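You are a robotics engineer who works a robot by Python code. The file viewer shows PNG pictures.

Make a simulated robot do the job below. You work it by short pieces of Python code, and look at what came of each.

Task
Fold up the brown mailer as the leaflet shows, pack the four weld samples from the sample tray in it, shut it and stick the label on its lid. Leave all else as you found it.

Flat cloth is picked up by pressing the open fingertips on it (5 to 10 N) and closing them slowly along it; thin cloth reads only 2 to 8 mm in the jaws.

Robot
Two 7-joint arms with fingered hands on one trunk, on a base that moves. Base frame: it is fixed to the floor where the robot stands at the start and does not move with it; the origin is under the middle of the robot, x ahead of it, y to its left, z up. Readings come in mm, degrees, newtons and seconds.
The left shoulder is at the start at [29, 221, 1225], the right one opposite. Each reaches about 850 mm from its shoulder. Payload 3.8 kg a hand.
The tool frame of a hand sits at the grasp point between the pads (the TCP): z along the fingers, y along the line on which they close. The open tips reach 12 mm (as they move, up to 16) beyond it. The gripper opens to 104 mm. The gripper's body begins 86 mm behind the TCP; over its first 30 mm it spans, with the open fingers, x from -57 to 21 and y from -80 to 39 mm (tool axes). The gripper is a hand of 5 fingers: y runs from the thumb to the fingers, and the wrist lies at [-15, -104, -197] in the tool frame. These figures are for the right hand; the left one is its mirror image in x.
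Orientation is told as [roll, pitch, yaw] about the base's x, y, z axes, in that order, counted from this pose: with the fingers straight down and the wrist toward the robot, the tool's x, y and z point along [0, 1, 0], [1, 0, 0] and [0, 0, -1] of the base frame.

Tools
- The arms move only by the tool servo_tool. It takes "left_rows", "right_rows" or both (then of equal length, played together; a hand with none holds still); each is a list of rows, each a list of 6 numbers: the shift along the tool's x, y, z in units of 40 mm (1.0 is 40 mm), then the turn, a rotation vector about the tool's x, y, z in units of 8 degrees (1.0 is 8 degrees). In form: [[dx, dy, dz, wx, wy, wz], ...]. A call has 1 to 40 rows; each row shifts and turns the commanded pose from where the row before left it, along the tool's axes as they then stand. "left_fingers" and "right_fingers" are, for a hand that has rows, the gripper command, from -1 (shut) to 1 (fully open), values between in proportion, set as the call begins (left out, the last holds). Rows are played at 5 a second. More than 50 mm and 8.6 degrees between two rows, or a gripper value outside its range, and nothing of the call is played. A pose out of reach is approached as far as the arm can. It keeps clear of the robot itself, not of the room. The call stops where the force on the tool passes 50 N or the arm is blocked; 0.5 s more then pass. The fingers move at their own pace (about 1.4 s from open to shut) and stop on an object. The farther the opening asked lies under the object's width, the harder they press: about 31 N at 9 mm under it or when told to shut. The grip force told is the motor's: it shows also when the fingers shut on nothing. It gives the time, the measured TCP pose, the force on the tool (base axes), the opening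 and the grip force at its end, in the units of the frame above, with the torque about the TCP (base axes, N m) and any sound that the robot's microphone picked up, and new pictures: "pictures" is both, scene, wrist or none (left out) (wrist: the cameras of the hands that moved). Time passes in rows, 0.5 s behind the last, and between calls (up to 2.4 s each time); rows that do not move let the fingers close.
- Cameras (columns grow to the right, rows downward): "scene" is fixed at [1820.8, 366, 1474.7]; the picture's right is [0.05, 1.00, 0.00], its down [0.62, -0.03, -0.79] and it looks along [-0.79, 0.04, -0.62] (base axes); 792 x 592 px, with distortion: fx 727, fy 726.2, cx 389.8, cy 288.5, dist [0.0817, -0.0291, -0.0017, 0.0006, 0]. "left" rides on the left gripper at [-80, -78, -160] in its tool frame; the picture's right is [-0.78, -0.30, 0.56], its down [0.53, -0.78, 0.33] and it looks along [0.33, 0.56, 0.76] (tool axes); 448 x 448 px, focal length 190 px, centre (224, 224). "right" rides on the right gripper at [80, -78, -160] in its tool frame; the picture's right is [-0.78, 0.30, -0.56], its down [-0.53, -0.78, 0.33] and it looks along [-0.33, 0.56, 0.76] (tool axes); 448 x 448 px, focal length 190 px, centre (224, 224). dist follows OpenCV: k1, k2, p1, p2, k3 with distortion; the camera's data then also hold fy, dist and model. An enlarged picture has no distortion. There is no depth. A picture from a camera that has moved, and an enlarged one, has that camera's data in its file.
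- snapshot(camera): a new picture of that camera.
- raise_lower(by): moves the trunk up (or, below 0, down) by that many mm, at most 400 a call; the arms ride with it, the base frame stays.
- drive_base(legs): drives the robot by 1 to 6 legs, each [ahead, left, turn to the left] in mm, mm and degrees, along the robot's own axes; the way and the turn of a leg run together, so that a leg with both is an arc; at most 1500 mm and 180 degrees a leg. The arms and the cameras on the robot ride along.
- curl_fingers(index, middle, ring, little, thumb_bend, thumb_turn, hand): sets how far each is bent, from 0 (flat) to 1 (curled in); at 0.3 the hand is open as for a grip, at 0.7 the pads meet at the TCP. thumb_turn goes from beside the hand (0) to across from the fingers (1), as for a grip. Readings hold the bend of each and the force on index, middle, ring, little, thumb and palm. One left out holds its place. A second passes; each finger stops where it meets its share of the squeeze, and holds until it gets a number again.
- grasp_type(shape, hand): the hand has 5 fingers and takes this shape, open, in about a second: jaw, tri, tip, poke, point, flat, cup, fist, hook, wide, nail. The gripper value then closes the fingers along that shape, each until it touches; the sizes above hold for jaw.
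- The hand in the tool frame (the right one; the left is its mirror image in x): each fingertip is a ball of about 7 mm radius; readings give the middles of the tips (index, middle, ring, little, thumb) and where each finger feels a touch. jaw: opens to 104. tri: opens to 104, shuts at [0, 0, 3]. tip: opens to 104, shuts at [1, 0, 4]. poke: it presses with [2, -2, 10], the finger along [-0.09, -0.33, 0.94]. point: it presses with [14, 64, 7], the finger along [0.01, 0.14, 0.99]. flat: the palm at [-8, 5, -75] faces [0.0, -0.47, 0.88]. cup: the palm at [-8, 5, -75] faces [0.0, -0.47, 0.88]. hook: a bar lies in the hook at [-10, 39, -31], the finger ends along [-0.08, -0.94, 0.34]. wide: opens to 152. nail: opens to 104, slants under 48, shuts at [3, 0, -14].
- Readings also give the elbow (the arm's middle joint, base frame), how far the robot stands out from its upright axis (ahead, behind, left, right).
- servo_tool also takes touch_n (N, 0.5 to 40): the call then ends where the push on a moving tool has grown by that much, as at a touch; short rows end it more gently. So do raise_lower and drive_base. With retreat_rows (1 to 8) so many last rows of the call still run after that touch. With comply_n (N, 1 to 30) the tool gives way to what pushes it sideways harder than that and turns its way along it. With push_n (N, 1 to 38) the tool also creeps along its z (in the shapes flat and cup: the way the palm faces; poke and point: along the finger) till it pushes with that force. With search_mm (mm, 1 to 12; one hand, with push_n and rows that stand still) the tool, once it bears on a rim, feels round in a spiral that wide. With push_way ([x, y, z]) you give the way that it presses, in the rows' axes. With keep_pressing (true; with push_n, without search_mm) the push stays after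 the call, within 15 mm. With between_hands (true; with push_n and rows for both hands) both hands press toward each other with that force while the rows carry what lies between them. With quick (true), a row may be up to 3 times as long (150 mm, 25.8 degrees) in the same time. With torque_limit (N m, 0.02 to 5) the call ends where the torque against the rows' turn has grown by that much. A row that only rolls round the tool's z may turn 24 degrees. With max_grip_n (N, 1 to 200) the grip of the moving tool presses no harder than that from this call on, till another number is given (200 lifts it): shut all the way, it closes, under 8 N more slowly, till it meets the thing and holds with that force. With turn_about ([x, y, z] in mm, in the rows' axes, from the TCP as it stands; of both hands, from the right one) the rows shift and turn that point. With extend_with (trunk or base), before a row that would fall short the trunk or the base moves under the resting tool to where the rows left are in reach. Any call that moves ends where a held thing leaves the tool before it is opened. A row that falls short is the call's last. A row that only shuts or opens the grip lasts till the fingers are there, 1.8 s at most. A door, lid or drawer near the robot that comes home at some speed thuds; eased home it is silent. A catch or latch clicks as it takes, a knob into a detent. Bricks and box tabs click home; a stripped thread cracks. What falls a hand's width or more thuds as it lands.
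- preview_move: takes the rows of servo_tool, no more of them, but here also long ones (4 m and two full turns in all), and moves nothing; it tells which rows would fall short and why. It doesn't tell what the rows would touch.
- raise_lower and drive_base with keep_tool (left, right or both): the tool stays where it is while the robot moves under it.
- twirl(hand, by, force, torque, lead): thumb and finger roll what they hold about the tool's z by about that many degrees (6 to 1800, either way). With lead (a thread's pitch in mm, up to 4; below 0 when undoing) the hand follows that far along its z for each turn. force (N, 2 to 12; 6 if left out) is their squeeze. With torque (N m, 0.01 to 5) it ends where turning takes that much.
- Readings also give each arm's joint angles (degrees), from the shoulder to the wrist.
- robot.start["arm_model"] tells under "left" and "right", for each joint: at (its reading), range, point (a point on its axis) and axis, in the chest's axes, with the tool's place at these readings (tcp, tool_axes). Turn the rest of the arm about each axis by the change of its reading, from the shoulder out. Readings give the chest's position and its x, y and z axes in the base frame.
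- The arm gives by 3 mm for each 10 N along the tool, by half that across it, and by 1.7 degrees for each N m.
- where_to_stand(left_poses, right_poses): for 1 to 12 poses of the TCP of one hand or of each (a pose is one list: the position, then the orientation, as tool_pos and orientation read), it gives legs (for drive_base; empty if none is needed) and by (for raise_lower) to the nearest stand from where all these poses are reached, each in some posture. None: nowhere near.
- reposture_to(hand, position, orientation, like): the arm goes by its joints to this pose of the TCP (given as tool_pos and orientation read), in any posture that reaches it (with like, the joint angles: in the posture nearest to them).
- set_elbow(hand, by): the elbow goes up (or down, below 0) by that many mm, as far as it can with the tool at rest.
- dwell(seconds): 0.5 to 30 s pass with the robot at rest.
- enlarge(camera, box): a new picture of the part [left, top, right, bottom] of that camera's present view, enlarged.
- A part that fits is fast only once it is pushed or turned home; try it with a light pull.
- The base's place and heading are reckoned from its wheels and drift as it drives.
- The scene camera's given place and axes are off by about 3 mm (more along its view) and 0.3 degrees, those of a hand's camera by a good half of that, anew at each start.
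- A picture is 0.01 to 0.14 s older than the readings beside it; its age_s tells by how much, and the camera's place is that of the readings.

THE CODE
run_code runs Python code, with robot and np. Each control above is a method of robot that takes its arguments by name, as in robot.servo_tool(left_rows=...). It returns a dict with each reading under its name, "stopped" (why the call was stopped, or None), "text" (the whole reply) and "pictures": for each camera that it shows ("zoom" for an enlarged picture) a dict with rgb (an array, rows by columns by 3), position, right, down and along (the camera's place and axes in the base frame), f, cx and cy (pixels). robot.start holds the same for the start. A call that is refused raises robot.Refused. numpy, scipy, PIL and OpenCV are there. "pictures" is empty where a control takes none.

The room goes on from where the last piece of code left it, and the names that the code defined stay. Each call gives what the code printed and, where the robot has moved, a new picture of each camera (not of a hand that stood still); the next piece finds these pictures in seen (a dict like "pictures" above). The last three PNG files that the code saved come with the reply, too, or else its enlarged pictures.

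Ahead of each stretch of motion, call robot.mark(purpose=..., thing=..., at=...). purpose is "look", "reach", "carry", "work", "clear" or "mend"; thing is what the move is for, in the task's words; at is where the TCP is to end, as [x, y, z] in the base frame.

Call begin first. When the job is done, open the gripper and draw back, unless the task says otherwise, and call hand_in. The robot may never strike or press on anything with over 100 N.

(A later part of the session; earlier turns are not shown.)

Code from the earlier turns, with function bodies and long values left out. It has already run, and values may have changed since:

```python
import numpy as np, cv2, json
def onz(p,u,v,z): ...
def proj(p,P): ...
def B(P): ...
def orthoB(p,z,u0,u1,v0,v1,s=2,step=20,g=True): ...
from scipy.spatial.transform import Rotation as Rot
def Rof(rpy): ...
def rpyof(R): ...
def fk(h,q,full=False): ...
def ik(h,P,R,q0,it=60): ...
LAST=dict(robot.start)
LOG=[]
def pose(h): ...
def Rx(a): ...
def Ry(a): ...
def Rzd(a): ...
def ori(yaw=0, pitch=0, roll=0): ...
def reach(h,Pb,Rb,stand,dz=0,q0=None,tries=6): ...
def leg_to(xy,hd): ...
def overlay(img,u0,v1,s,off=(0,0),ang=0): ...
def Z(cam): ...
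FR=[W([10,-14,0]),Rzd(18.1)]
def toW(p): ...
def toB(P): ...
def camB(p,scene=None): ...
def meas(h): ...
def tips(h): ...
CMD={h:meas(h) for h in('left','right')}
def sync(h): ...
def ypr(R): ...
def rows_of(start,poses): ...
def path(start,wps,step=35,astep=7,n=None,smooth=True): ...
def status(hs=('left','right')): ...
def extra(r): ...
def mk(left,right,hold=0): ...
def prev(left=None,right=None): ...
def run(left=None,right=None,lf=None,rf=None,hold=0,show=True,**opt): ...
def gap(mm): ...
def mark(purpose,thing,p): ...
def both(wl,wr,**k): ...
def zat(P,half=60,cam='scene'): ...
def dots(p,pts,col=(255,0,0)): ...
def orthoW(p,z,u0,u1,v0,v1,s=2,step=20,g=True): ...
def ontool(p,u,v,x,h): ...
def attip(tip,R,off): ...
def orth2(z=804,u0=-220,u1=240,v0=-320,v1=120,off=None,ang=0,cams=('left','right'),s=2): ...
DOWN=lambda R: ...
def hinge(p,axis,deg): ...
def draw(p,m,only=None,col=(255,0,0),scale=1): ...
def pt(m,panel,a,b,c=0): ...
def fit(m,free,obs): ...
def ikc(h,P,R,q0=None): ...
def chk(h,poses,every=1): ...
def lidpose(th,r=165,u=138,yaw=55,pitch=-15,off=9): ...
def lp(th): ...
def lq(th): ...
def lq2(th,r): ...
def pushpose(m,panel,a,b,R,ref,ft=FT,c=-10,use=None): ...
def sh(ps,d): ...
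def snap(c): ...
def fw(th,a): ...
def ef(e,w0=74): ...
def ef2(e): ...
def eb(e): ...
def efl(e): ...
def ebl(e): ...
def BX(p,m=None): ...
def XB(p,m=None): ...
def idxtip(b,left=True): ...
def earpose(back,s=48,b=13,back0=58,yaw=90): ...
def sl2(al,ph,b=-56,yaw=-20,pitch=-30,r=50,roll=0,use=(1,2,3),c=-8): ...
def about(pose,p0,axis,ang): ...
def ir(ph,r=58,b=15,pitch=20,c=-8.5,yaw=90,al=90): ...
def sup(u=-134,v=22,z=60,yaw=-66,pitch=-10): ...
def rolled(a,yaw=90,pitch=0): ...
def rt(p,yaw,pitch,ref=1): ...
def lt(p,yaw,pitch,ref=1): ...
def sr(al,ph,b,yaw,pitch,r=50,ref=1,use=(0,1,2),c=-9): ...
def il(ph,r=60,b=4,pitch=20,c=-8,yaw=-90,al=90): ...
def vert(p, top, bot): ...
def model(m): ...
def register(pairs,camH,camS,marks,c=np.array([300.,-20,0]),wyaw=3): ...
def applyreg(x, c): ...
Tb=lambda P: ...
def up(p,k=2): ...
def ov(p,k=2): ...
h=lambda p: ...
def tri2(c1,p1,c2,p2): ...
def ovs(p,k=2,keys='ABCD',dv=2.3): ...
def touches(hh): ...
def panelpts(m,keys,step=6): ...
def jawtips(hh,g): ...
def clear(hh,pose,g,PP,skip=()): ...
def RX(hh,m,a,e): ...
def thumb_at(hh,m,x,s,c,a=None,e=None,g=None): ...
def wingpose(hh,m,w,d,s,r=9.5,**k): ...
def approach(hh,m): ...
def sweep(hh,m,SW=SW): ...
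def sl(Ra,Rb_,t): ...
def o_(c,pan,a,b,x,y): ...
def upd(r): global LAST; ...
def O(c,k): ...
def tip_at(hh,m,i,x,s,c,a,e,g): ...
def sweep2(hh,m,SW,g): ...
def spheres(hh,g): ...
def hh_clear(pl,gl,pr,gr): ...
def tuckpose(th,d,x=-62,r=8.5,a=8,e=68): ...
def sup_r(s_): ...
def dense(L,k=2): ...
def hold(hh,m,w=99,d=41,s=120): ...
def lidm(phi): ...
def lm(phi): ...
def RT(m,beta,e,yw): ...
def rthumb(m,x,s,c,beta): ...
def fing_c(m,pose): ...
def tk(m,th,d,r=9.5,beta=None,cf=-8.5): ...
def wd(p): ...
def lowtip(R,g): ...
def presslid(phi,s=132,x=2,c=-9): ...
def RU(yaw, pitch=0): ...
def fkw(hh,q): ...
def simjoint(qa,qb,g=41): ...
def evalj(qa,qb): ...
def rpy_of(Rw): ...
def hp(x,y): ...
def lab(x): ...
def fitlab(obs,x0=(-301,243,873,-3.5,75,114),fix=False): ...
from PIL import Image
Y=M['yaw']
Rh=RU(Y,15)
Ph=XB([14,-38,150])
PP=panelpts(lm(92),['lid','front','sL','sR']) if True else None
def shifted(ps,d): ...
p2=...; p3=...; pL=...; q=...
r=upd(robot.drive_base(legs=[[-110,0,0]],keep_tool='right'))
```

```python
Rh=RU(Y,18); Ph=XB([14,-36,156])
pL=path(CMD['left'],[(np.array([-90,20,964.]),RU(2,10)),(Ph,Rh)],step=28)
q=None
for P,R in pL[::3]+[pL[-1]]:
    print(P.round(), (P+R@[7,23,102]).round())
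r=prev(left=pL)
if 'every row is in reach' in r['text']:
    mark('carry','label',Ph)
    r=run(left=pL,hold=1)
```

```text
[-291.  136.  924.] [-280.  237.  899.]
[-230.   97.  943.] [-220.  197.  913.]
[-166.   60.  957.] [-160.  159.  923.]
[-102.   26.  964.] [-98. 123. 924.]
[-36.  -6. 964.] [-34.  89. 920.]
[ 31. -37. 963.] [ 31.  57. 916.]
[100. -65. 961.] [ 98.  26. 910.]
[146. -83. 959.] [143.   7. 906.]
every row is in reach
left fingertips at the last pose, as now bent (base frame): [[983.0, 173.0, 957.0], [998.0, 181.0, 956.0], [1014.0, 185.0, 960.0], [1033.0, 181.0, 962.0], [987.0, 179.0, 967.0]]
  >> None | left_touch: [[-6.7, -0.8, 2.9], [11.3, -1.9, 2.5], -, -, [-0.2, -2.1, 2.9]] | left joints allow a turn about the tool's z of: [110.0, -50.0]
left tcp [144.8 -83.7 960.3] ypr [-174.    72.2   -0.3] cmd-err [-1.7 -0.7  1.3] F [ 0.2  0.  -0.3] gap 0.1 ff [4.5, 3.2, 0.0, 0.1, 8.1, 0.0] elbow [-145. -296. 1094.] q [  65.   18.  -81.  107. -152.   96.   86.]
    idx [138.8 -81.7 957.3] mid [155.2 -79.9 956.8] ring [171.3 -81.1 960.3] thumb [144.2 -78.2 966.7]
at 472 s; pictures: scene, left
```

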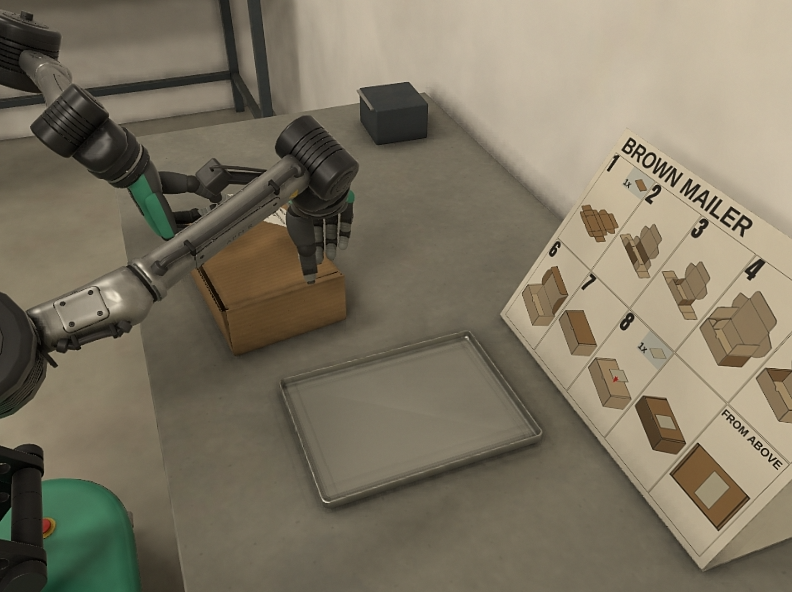

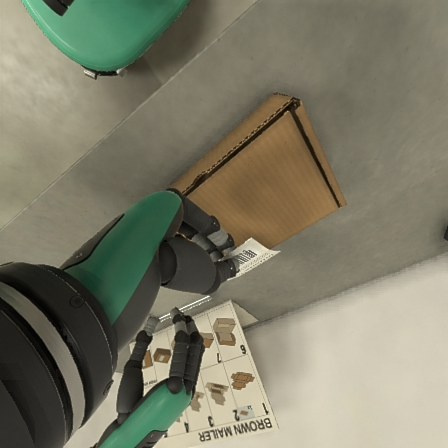

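```python
def poly(img,p,V,col,closed=True):
    V=np.array(V,float); n=len(V)
    for i in range(n if closed else n-1):
        uv=proj(p,np.linspace(V[i],V[(i+1)%n],6))
        if (np.abs(uv)<5000).all(): cv2.polylines(img,[np.round(uv*16).astype(np.int32)],False,col,1,cv2.LINE_AA,4)
    return img
def lidz(y): return 80+(y-76)*7/158.   # box z of lid top
TG=[XB([x,y,lidz(y)]) for x,y in[(-18,54.5),(58,54.5),(58,-60.5),(-18,-60.5)]]
zr=zat(XB([10,0,95]),95,'right'); zl=zat(XB([-10,10,95]),95,'left')
a=poly(draw(zr,lm(92),only=['lid']),zr,TG,(0,0,255)); b=poly(draw(zl,lm(92),only=['lid']),zl,TG,(0,0,255))
print(a.shape,b.shape)
Image.fromarray(cv2.resize(a,None,fx=2,fy=2,interpolation=cv2.INTER_CUBIC)).save('a.png'); Image.fromarray(cv2.resize(b,None,fx=2,fy=2,interpolation=cv2.INTER_CUBIC)).save('b.png')
zs=zat(XB([10,0,95]),60); Image.fromarray(draw(zs,lm(92),only=['lid'])).save('c.png')
```

```text
(448, 448, 3) (448, 448, 3)
at 472 s; pictures: a.png, b.png, c.png
```

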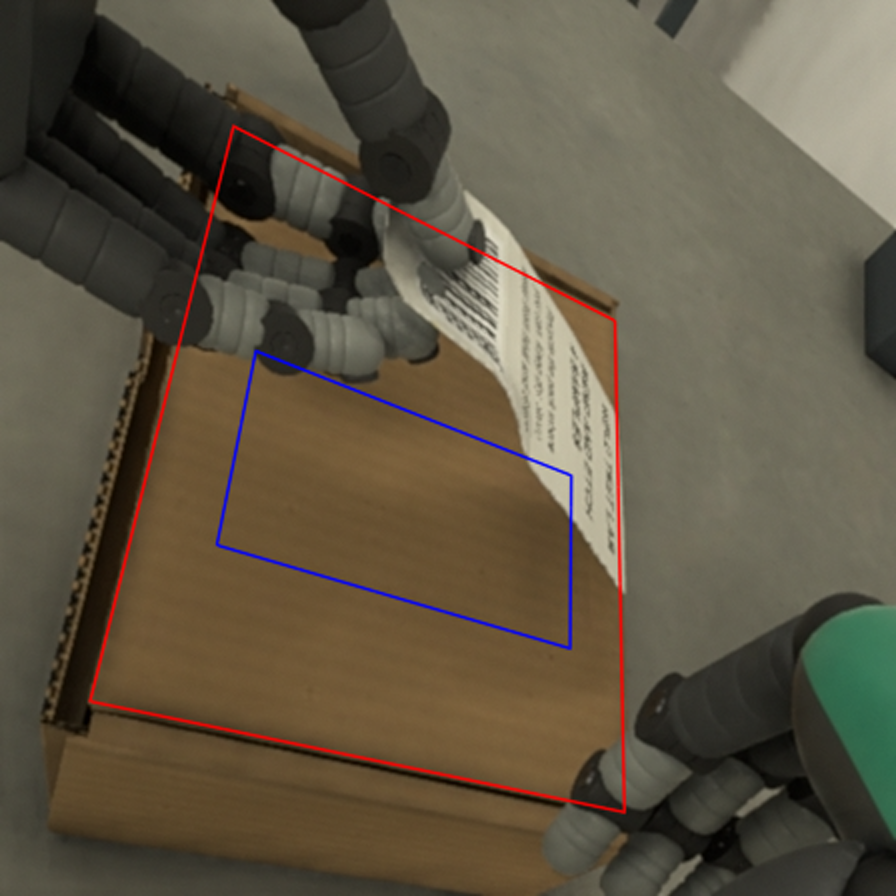

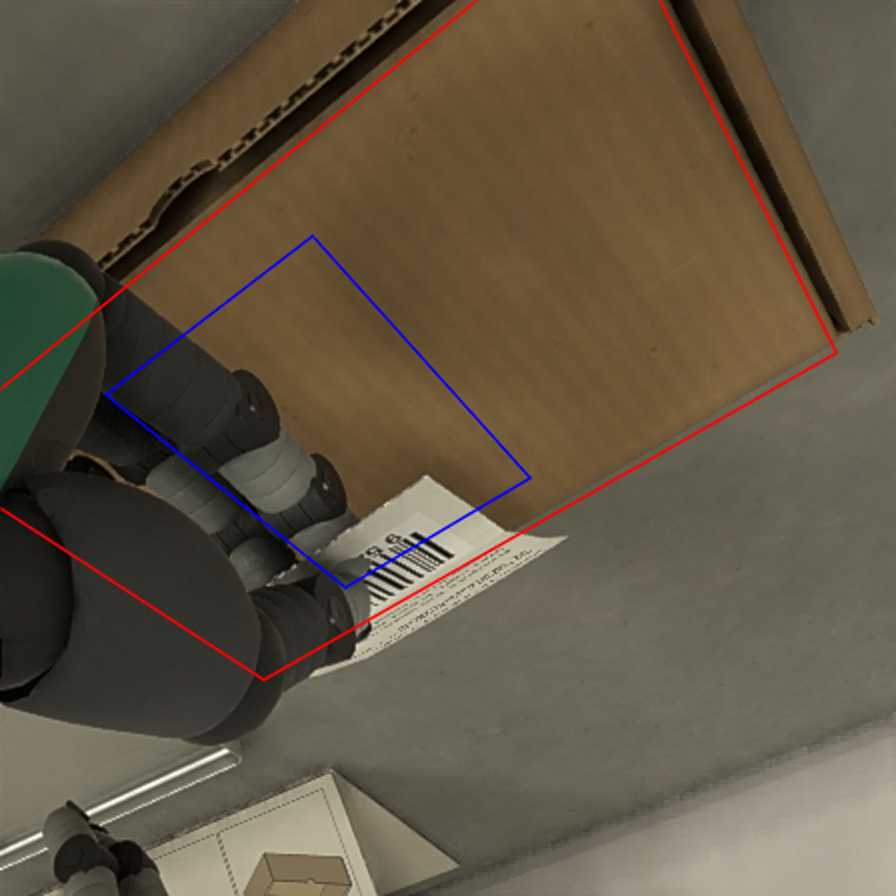

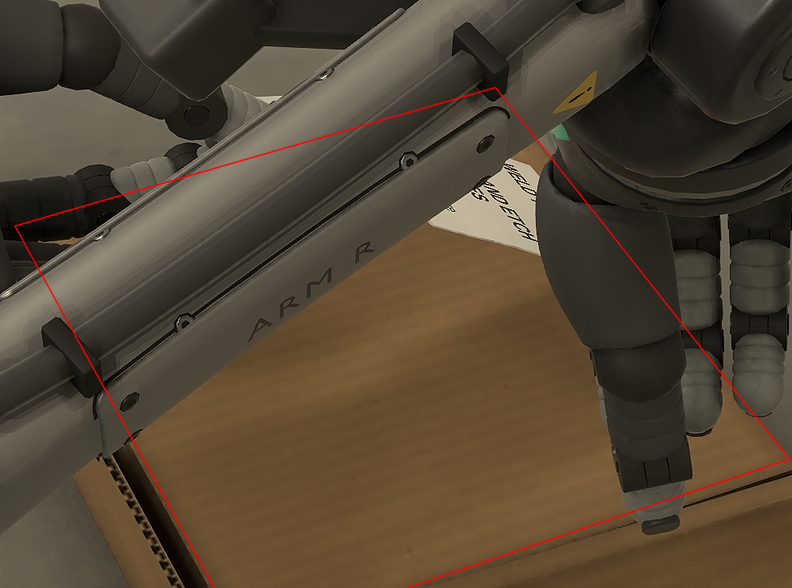

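```python
h2=lambda x,y:((x+0.5)/2-0.5,(y+0.5)/2-0.5)
for nm,a,b in [('farL',(617,405),(567,537)),('farR',(625,594),(308,677))]:
    P,e=tri2(zr,h2(*a),zl,h2(*b)); Pl,Rl=meas('left')
    print(nm,BX(P).round(1),e,'tool',(Rl.T@(P-Pl)).round(1))
# lid corners by each camera
for nm,p,px,z in [('R cam front-right',zr,(90,710),73.5),('R cam back-right',zr,(621,815),80),('R cam back-left',zr,(614,318),80),('L cam back-left',zl,(838,341),80)]:
    print(nm,BX(onz(p,*h2(*px),803+z)).round(1))
z1=zat(XB([20,52,100]),35,'right'); z2=zat(XB([20,52,100]),35,'left')
Image.fromarray(np.hstack([up(z1,2),up(z2,2)])).save('a.png')
```

```text
farL [-22.3  51.5 111.8] [ 1.2 -2.3 -2.9] tool [-34.9  16.5  97.5]
farR [ 66.9  42.2 121.7] [ 3.3 -7.  -7.2] tool [54.4  9.7 86. ]
R cam front-right [116.5 -81.2  73.5]
R cam back-right [115.9  74.2  80. ]
R cam back-left [-113.5   75.1   80. ]
L cam back-left [-115.5   70.7   80. ]
at 472 s; pictures: a.png
```

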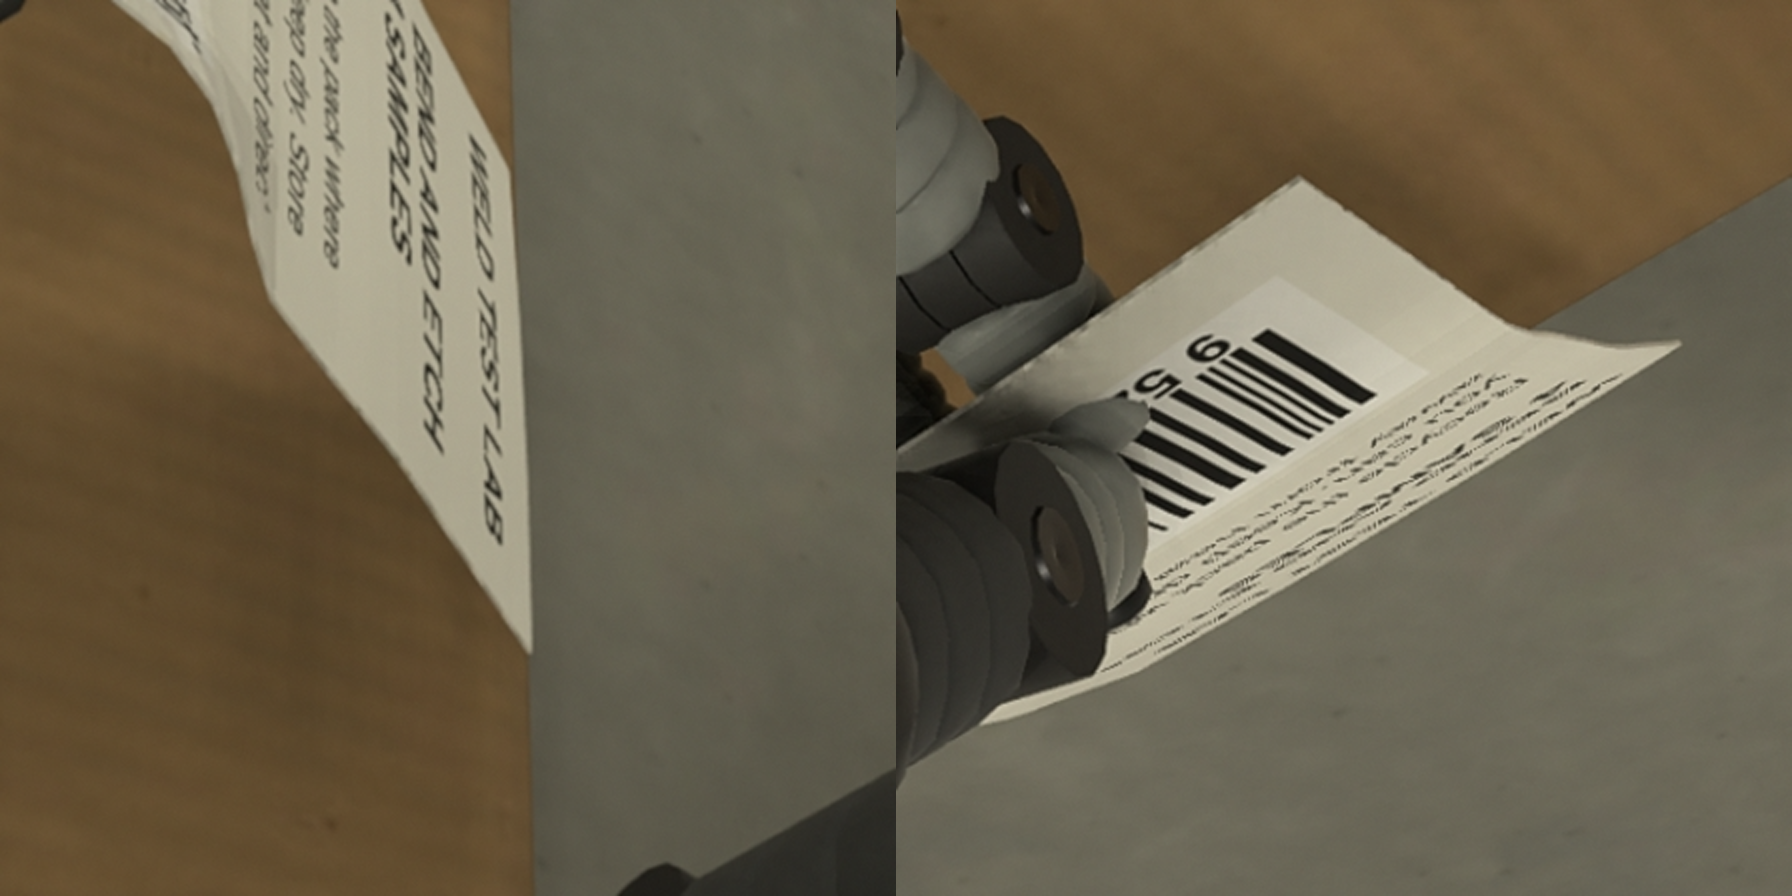

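```python
z2c=dict(z2); z2c['position']=z2['position']+Rzd(Y)@[1.5,4.2,0]
for nm,a,b in [('farL',(510,172),(1683-896,343)),('farR',(532,655),(1140-896,672))]:
    P,e=tri2(z1,h2(*a),z2c,h2(*b)); 
    print(nm,BX(P).round(1),e,'tool',(Rl.T@(P-Pl)).round(1))
for z in (104,108,112,116):
    print(z,BX(onz(z1,*h2(510,172),803+z)).round(1),BX(onz(z1,*h2(532,655),803+z)).round(1))
print('near-left',[BX(onz(z2c,*h2(1300-896,177),803+z)).round(1) for z in (152,156,160,164)], BX(Pl).round(1))
```

```text
farL [-20.6  54.8 110.3] [-0.  0.  0.] tool [-33.2  16.9 101.2]
farR [ 54.7  56.  112.1] [-0.4  0.7  0.8] tool [ 42.1  14.6 102. ]
104 [-28.3  59.2 104. ] [ 48.4  61.  104. ]
108 [-23.4  56.4 108. ] [ 51.7  58.2 108. ]
112 [-18.6  53.6 112. ] [ 55.1  55.4 112. ]
116 [-13.8  50.8 116. ] [ 58.4  52.6 116. ]
near-left [array([-19.3, -37.4, 152. ]), array([-20.7, -41.3, 156. ]), array([-22.2, -45.2, 160. ]), array([-23.7, -49.1, 164. ])] [ 12.2 -36.5 157.3]
at 472 s; pictures: none, as the robot has not moved
```

```python
bx=Rzd(Y)@[1,0,0]
Rp=Rot.from_rotvec(np.radians(8)*bx).as_matrix()@ori(Y+85,0)
Rh2=RU(Y-0.5,18)
c0=BX(CMD['left'][0]); print(c0)
wl=[(XB([17,-38,138]),Rh2),(XB([17,-38.5,124]),Rh2),(XB([17,-42.5,112]),Rh2)]
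pL=path(CMD['left'],wl,n=8); pL+= [pL[-1]]*2
pR=path(CMD['right'],[(XB([90,44,140]),sl(CMD['right'][1],Rp,0.7)),(XB([30,46,116]),Rp)],n=10)
for (a,b) in zip(pL,pR):
    T=b[0]+jawtips('right',25)@b[1].T
    print(BX(a[0]).round(1),BX(b[0]).round(),'idx',BX(T[0]).round(),'th',BX(T[4]).round(),hh_clear(a,0,b,25),clear('left',a,0,PP))
chk('right',pR+[(XB([30,46,88]),Rp)],3)
print('press',hh_clear(pL[-1],14,(XB([30,46,88]),Rp),25),[BX(t).round(1) for t in XB([30,46,88])+jawtips('right',25)@Rp.T])
r=prev(left=pL+[pL[-1]],right=pR+[(XB([30,46,88]),Rp)])
```

```text
[ 14. -36. 156.]
[ 15.4 -36.8 150.5] [159.  22. 146.] idx [138.  23. 143.] th [180.  15. 143.] 88 (np.float64(44.0), 10)
[ 16.4 -37.5 145. ] [145.  29. 145.] idx [124.  29. 142.] th [165.  23. 142.] 84 (np.float64(39.0), 10)
[ 17.  -37.9 139.5] [130.  34. 144.] idx [109.  34. 141.] th [151.  29. 141.] 80 (np.float64(33.0), 10)
[ 17.  -38.2 133.8] [116.  39. 143.] idx [ 95.  38. 140.] th [137.  34. 140.] 77 (np.float64(28.0), 10)
[ 17.  -38.3 128.2] [101.  42. 141.] idx [ 80.  41. 138.] th [123.  38. 138.] 74 (np.float64(22.0), 10)
[ 17.  -38.6 122.6] [ 87.  44. 140.] idx [ 66.  42. 136.] th [108.  41. 136.] 69 (np.float64(16.0), 10)
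[ 17.  -40.1 117.3] [ 73.  46. 136.] idx [ 52.  43. 133.] th [ 94.  43. 133.] 67 (np.float64(11.0), 10)
[ 17.  -42.5 112. ] [ 58.  47. 130.] idx [ 37.  44. 127.] th [ 80.  44. 127.] 67 (np.float64(6.0), 10)
[ 17.  -42.5 112. ] [ 44.  47. 124.] idx [ 23.  43. 120.] th [ 66.  45. 120.] 65 (np.float64(6.0), 10)
[ 17.  -42.5 112. ] [ 30.  46. 116.] idx [  9.  42. 112.] th [ 51.  45. 113.] 64 (np.float64(6.0), 10)
0 [284.  -8. 949.] [ 56.  33. -41.  74.  81. -80. -52.] 0.0 0.0 [ 501. -321. 1089.]
3 [239.   3. 946.] [ 59.  27. -43.  70.  79. -79. -57.] 0.3 0.0 [ 472. -305. 1089.]
6 [195.   5. 939.] [ 59.  22. -45.  68.  78. -77. -60.] 0.2 0.0 [ 446. -297. 1087.]
9 [153.   0. 919.] [ 59.  17. -47.  66.  75. -74. -62.] 0.3 0.0 [ 422. -294. 1079.]
10 [153.   0. 891.] [ 57.  16. -48.  63.  75. -72. -65.] 0.0 0.0 [ 417. -298. 1071.]
press 57 [array([ 9.3, 42.3, 84.4]), array([11. , 59.1, 85.8]), array([11.4, 74.5, 91.6]), array([ 10.3,  88.8, 106.1]), array([51.4, 44.6, 84.8])]
every row is in reach
left fingertips at the last pose, as now bent (base frame): [[988.0, 169.0, 913.0], [1003.0, 176.0, 912.0], [1019.0, 180.0, 917.0], [1039.0, 176.0, 918.0], [992.0, 174.0, 923.0]]
right fingertips at the last pose, as now bent (base frame): [[952.0, 245.0, 887.0], [946.0, 260.0, 890.0], [941.0, 275.0, 896.0], [935.0, 288.0, 910.0], [988.0, 263.0, 889.0]]
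at 472 s; pictures: scene
```

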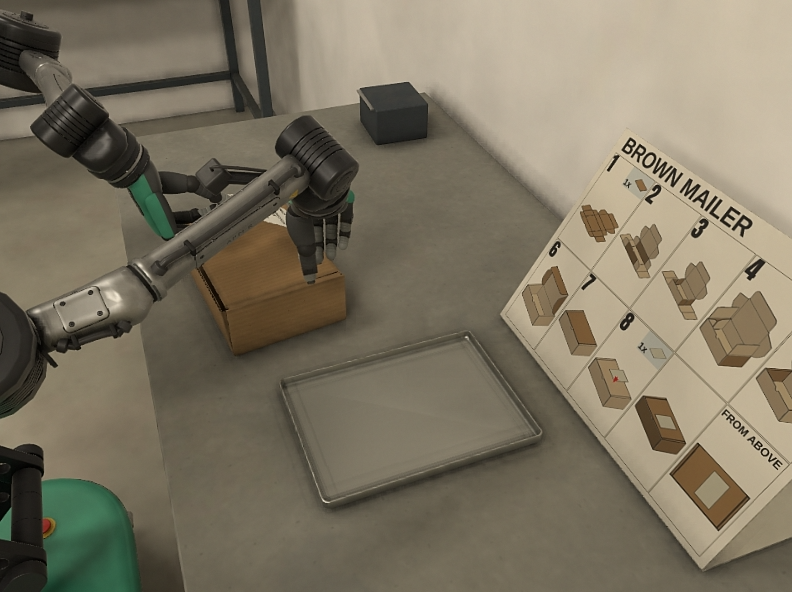

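```python
mark('carry','label',pL[-1][0])
r=run(left=pL,right=pR,hold=1)
zr=zat(XB([20,0,85]),95,'right'); zl=zat(XB([10,10,85]),85,'left')
a=poly(zr['rgb'].copy(),zr,TG,(0,0,255)); zlc=dict(zl); zlc['position']=zl['position']+Rzd(Y)@[1.5,4.2,0]
b=poly(zl['rgb'].copy(),zlc,TG,(0,0,255))
Image.fromarray(cv2.resize(np.hstack([a,b]),None,fx=2,fy=2,interpolation=cv2.INTER_CUBIC)).save('a.png')
```

```text
>> None | left_touch: [[-7.3, -1.8, 3.2], [10.3, -2.5, 2.9], -, -, [0.0, -1.9, 2.5]] | left joints allow a turn about the tool's z of: [110.0, -40.0] | right joints allow a turn about the tool's z of: [100.0, -40.0]
left tcp [149.7 -90.8 915.5] ypr [-175.1   71.6   -1.1] cmd-err [-0.5 -1.7  0.5] F [ 0.6 -0.1  0.4] gap 0.1 ff [4.6, 2.9, 0.0, 0.0, 8.3, 0.1] elbow [-142. -290. 1104.] q [  68.   17.  -91.  104. -150.   90.   93.]
    idx [143.6 -88.9 912.5] mid [160.6 -87.5 911.2] ring [176.1 -88.4 915.4] thumb [149.1 -85.3 921.9]
right tcp [152.9   1.  919.3] ypr [91.4 -0.5 -7.8] cmd-err [-0.2  0.7  0.3] F [-0.1  0.7  0.2] gap 25.1 ff [0.1, 0.1, 0.0, 0.0, 0.0, 0.0] elbow [ 421. -292. 1082.] q [ 59.  17. -48.  66.  75. -74. -62.]
    idx [133.2  -4.5 915. ] mid [133.2  12.4 917. ] ring [132.   27.1 923.1] thumb [173.6   1.7 915.6]
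at 475 s; pictures: scene, right, left, a.png
```

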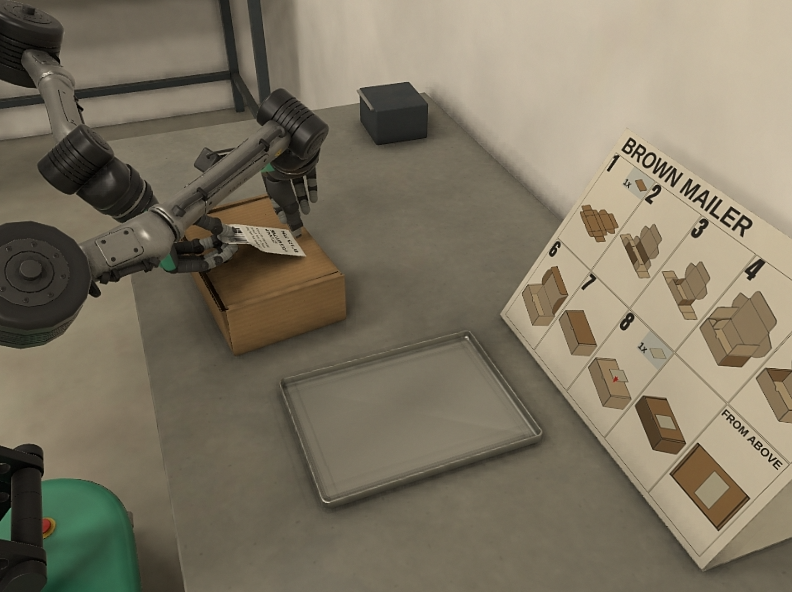

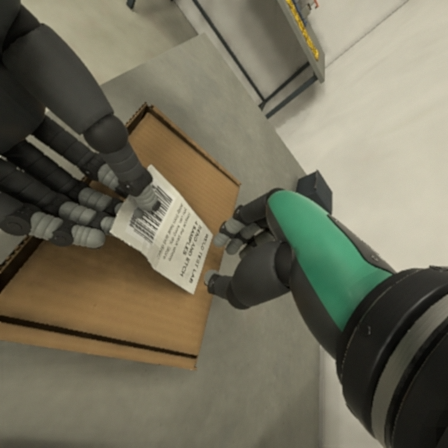

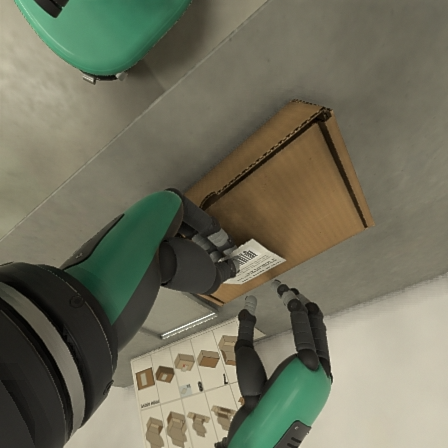

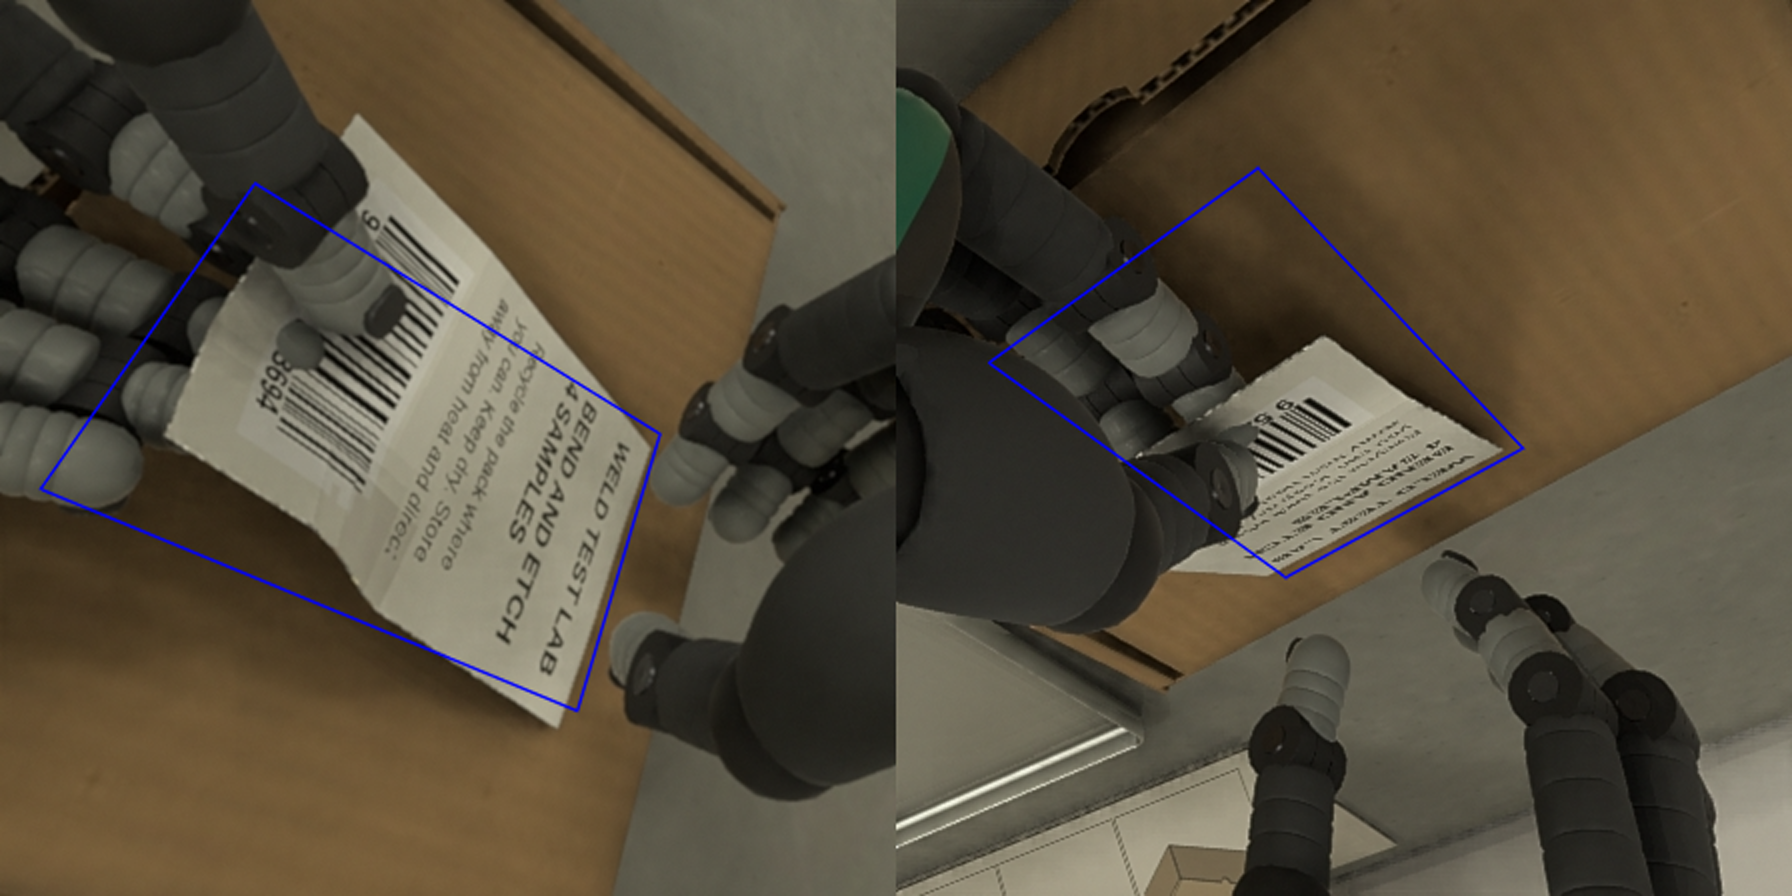

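```python
for nm,px in [('farL',(651,443)),('farR',(556,727))]:
    print(nm,BX(onz(zr,*h2(*px),803+79.3)).round(1))
print('lid back-left',BX(onz(zr,*h2(777,222),803+80)).round(1),' back edge',BX(onz(zr,*h2(615,880),803+80)).round(1))
pr=snap('right')
for nm,px,z in [('back-right',(197,361),80),('back-left',(238,187),80),('right edge front',(2,316),75)]:
    print(nm,BX(onz(pr,*px,803+z)).round(1))
zs=zat(XB([20,0,80]),55)
Image.fromarray(poly(draw(zs,lm(92),only=['lid']),zs,TG,(0,0,255))).save('a.png')
P,e=tri2(zr,h2(358,114),zlc,h2(1324-896,336)); print('nearL',BX(P).round(1),e)
for z in (108,112,116): print('nearR',BX(onz(zr,*h2(168,437),803+z)).round(1))
```

```text
farL [-13.8  52.6  79.3]
farR [63.1 50.3 79.3]
lid back-left [-115.6   75.    80. ]  back edge [88.6 76.5 80. ]
back-right [119.   76.9  80. ]
back-left [-112.8   71.8   80. ]
right edge front [116.4 -74.1  75. ]
nearL [-17.1 -53.  116.2] [-0.4  0.4  0.3]
nearR [ 51.  -50.4 108. ]
nearR [ 52.3 -50.6 112. ]
nearR [ 53.5 -50.9 116. ]
at 475 s; pictures: a.png
```

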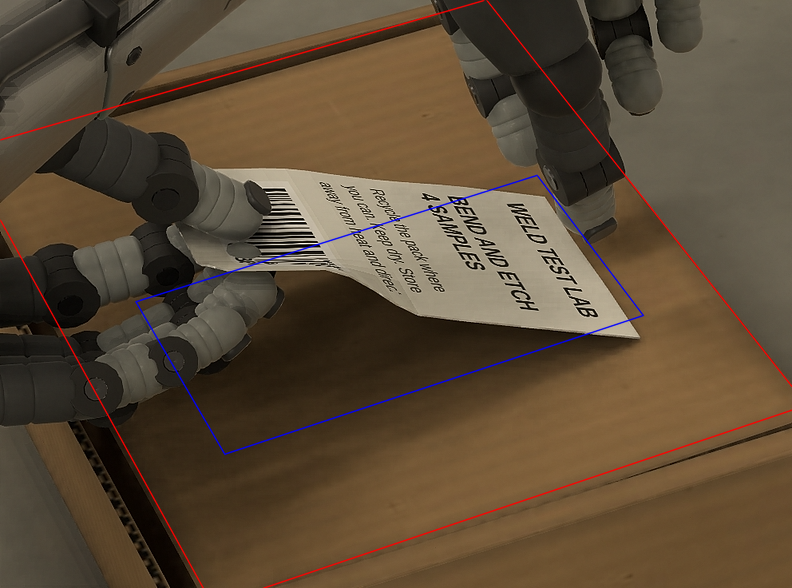

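```python
pR=path(CMD['right'],[(XB([30,43.5,102]),Rp),(XB([30,43,82]),Rp)],n=7)
pL=path(CMD['left'],[(XB([16.5,-40.5,111.5]),RU(Y+1,18))],n=2); pL+=[pL[-1]]*5
mark('work','label',XB([30,43,88]))
r=run(left=pL,right=pR,touch_n=5)
print([BX(t).round(1) for t in tips('right')]); print(touches('right'))
def look(fn='a.png',c=[20,0,82]):
    global zr,zs
    zr=zat(XB(c),95,'right'); zs=zat(XB(c),55)
    a=cv2.resize(poly(zr['rgb'].copy(),zr,TG,(0,0,255)),(888,888),interpolation=cv2.INTER_CUBIC)
    b=poly(zs['rgb'].copy(),zs,TG,(0,0,255)); b=cv2.resize(b,(int(b.shape[1]*888/b.shape[0]),888),interpolation=cv2.INTER_CUBIC)
    Image.fromarray(np.hstack([a,b])).save(fn)
look()
```

```text
>> stopped in row 7 (right hand): the force on the tool changed by as much as was asked; the commanded pose now lies on the row's line, as far along as the tool got | left_touch: [[-7.1, -1.3, 3.6], [11.1, -1.1, 4.0], -, -, [-0.1, -1.9, 0.9]] | right_touch: [[9.9, 19.8, 11.5], -, -, -, -] | left joints allow a turn about the tool's z of: [110.0, -40.0] | right joints allow a turn about the tool's z of: [80.0, -40.0] | stopped in row 7 (right hand): the force on the tool changed by as much as was asked; the commanded pose now lies on the row's line, as far along as the tool got
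left tcp [150.5 -88.6 914.9] ypr [-173.8   71.6   -1.2] cmd-err [0. 0. 0.] F [-0.3  0.9  0.1] gap 0.1 ff [5.3, 3.1, 0.0, 0.1, 8.0, 0.1] elbow [-140. -290. 1100.] q [  68.   16.  -91.  102. -150.   90.   94.]
    idx [143.6 -86.  910.6] mid [161.4 -85.  910.6] ring [176.9 -85.5 914.8] thumb [149.8 -83.  921.3]
right tcp [152.5  -2.1 893.9] ypr [91.4 -0.7 -7.8] cmd-err [0. 0. 0.] F [ 0.7 -0.7  1.3] gap 25.4 ff [1.4, 0.0, 0.1, 0.1, 0.0, 0.0] elbow [ 419. -301. 1071.] q [ 57.  16. -48.  64.  75. -72. -64.]
    idx [133.5  -7.8 889.1] mid [132.8   9.3 891.6] ring [131.5  24.  897.8] thumb [173.1  -1.4 890.2]
[array([ 9.6, 40.1, 86.1]), array([10.8, 57.2, 88.6]), array([11.2, 72. , 94.8]), array([ 11.4,  86.4, 109.5]), array([49.7, 42.1, 87.2])]
[array([132.7, -10.8, 881.4]), None, None, None, None]
at 477 s; pictures: scene, right
```

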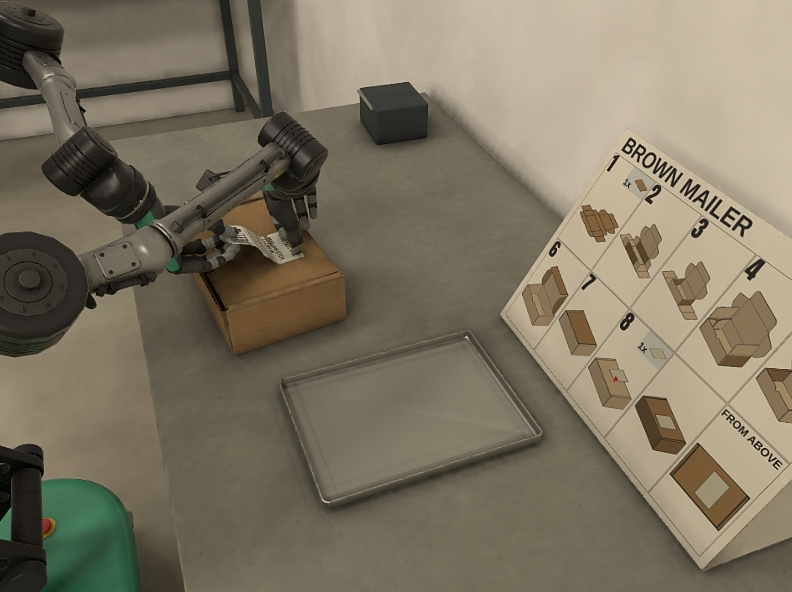

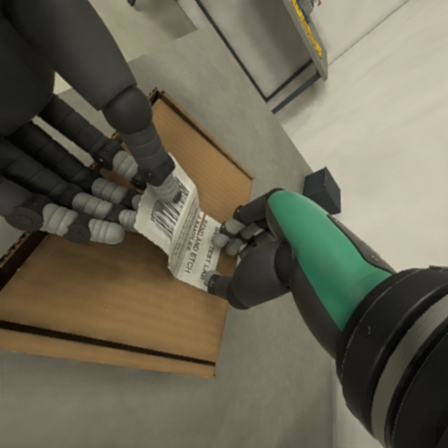

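```python
def look(c=[20,0,82]):
    global zr,zs
    zr=zat(XB(c),95,'right'); zs=zat(XB(c),55)
    a=cv2.resize(poly(zr['rgb'].copy(),zr,TG,(0,0,255)),(896,896),interpolation=cv2.INTER_CUBIC)
    b=poly(zs['rgb'].copy(),zs,TG,(0,0,255))
    Image.fromarray(a).save('a.png'); Image.fromarray(b).save('b.png')
look()
```

```text
at 477 s; pictures: a.png, b.png
```

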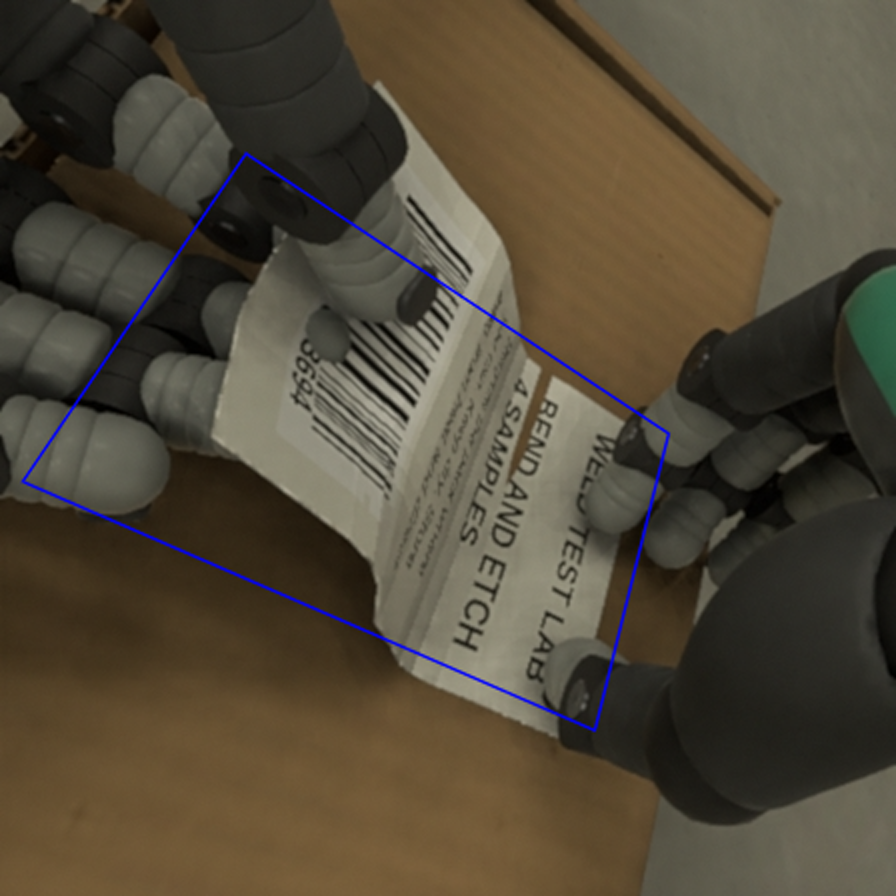

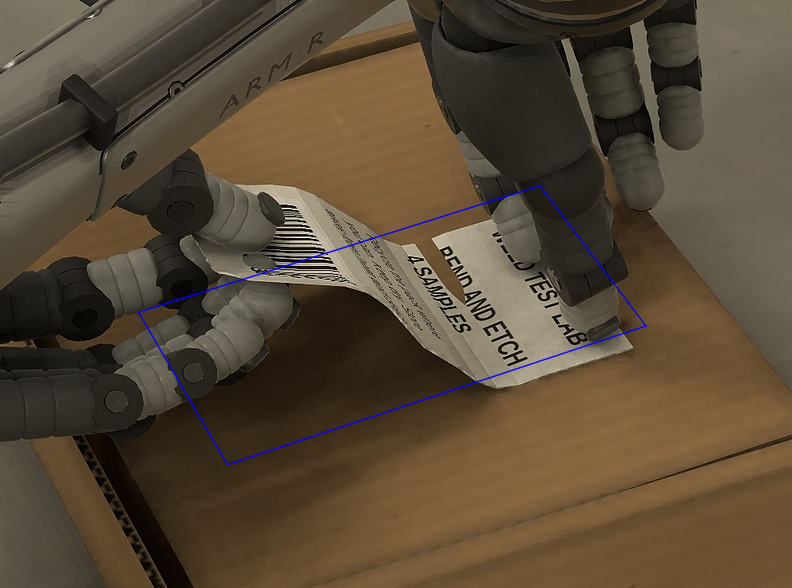

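```python
P0,R0l=CMD['left']; b0=BX(P0); print(b0)
pL=[(XB(b0+[0,0.5,1]),R0l),(XB(b0+[0,0.5,2]),R0l),(XB(b0+[0,0,2.5]),R0l)]
pL+=path(pL[-1],[(XB(b0+[0,-20,2.5]),R0l),(XB(b0+[-2,-52,4]),R0l)],n=6)
Pr,Rr=CMD['right']; pR=[(Pr-[0,0,1.2],Rp),(Pr-[0,0,2.2],Rp)]; pR+=[pR[-1]]*(len(pL)-2)
print([clear('left',p,11,PP) for p in pL])
mark('clear','label',pL[-1][0])
r=run(left=pL,right=pR,lf=gap(11),hold=1)
look()
```

```text
[ 17.34018413 -42.00670282 111.9       ]
[(np.float64(3.0), 5), (np.float64(4.0), 5), (np.float64(5.0), 5), (np.float64(4.0), 13), (np.float64(3.0), 13), (np.float64(2.0), 9), (np.float64(3.0), 5), (np.float64(9.0), 5), (np.float64(16.0), 5)]
  >> None | left_touch: [[-7.7, 6.3, 4.8], -, -, -, -] | right_touch: [[10.1, 19.7, 11.8], -, -, -, -] | left joints allow a turn about the tool's z of: [90.0, -40.0] | right joints allow a turn about the tool's z of: [110.0, -40.0]
left tcp [ 154.1 -140.9  920.1] ypr [-174.    71.6   -1.1] cmd-err [-0.3 -0.4  1.2] F [-0.1  0.3 -0.3] gap 11.0 ff [0.4, 0.1, 0.0, 0.0, 0.0, 0.1] elbow [-139. -286. 1120.] q [  73.   16.  -98.  111. -147.   94.  104.]
    idx [ 148.2 -142.   907.7] mid [ 164.7 -139.6  906.2] ring [ 182.1 -141.4  907.4] thumb [ 153.1 -134.3  932.9]
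right tcp [152.4  -3.5 893. ] ypr [91.9 -0.7 -7.8] cmd-err [-0.1 -1.3  1.3] F [-0.7 -0.7  4. ] gap 25.9 ff [3.6, 0.0, 0.1, 0.0, 0.0, 0.0] elbow [ 420. -301. 1070.] q [ 57.  16. -48.  64.  75. -72. -65.]
    idx [133.5  -9.3 888.2] mid [132.6   7.8 890.7] ring [131.2  22.5 896.9] thumb [173.   -2.5 889.3]
at 479 s; pictures: scene, left, a.png, b.png
```

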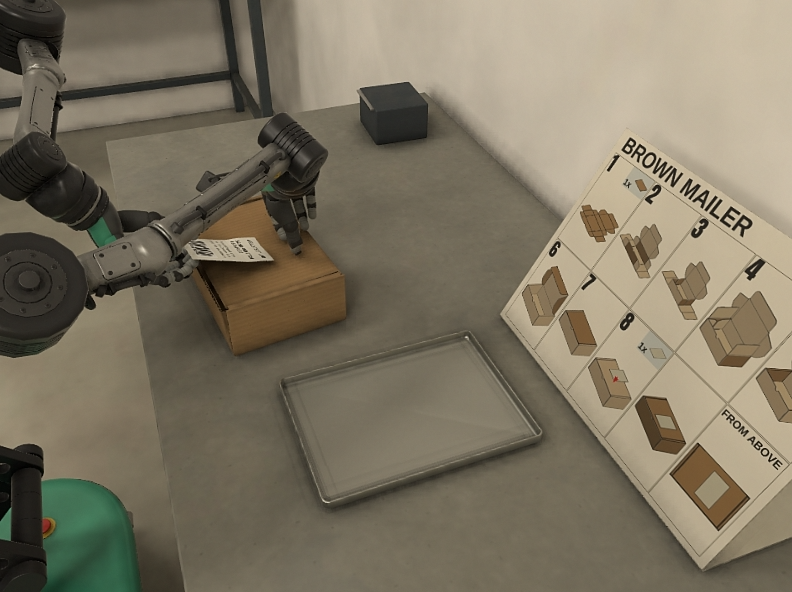

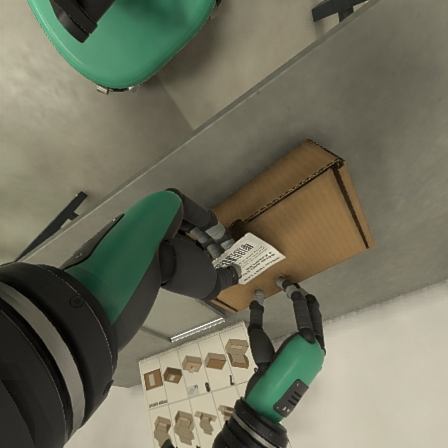

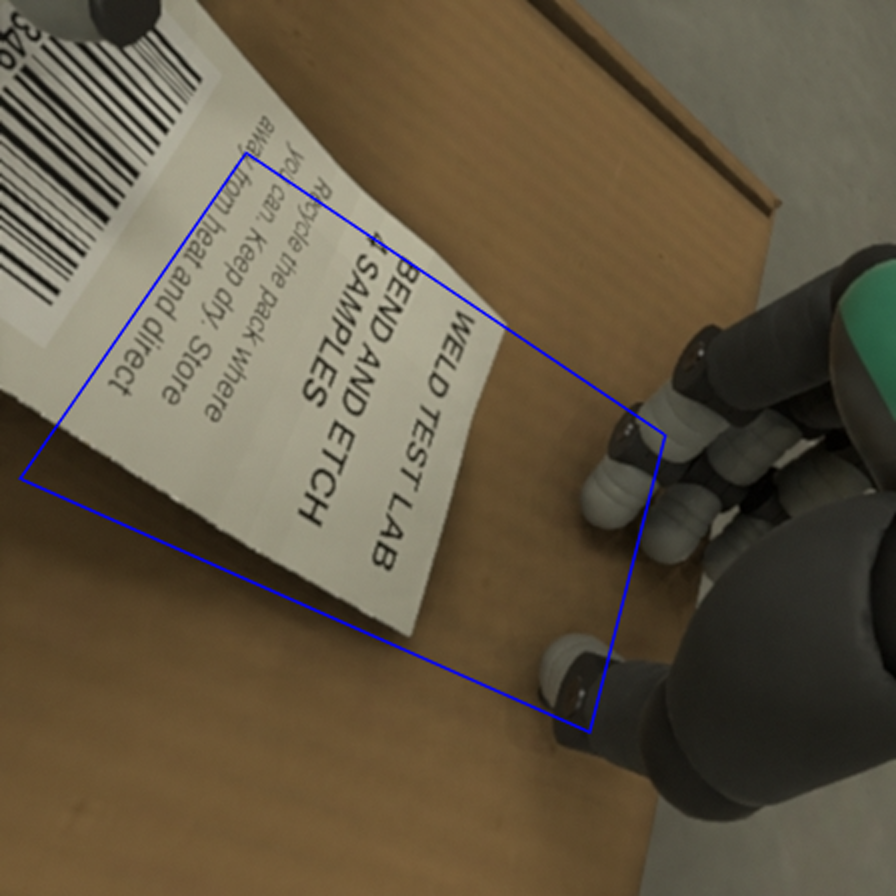

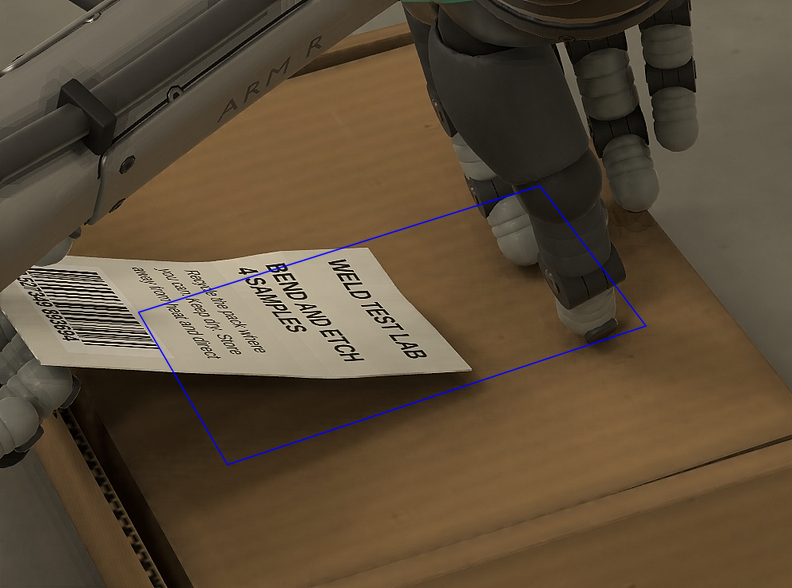

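```python
Pl,Rl=meas('left')
zl=zat(Pl+Rl@[5,8,25],55,'left'); zr=zat(Pl+Rl@[5,8,30],110,'right'); zs=zat(Pl+Rl@[5,8,20],45)
Image.fromarray(up(zl,2)).save('a.png'); Image.fromarray(up(zr,2)).save('b.png'); Image.fromarray(zs['rgb']).save('c.png')
print(BX(Pl).round(1),[BX(t).round(1) for t in tips('left')]); print(LAST['left_fingertips'])
print([ (l.get('t'),l.get('sound')) for l in LOG[-4:]]); print([k for k in LOG[-1].keys()])
```

```text
[ 15.  -94.4 117.1] [array([  9.1, -94.8, 104.7]), array([ 25.6, -94.3, 103.2]), array([ 42.8, -98.1, 104.4]), array([  56.6, -110. ,  105.9]), array([ 14.8, -87.7, 129.9])]
[[-5.9, 11.9, 3.6], [10.7, 13.1, 4.4], [27.8, 13.1, 0.2], [41.5, 15.4, -11.7], [-0.3, -14.3, 2.3]]
[(472.5, None), (475.0, None), (477.1, None), (479.3, None)]
['stopped', 'text', 't', 'left_tool_pos', 'left_orientation', 'left_ft_force', 'left_wrist_torque', 'left_finger_gap', 'left_gripper_force', 'left_shape', 'left_bend', 'left_finger forces', 'left_fingertips', 'left_touch', 'left_joint angles', 'left_elbow', 'right_tool_pos', 'right_orientation', 'right_ft_force', 'right_wrist_torque', 'right_finger_gap', 'right_gripper_force', 'right_shape', 'right_bend', 'right_finger forces', 'right_fingertips', 'right_touch', 'right_joint angles', 'right_elbow', "left joints allow a turn about the tool's z of", "right joints allow a turn about the tool's z of", 'trunk travel left (down, up)', 'robot x, y, heading', 'stands out', 'chest position', 'chest axes']
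at 479 s; pictures: a.png, b.png, c.png
```

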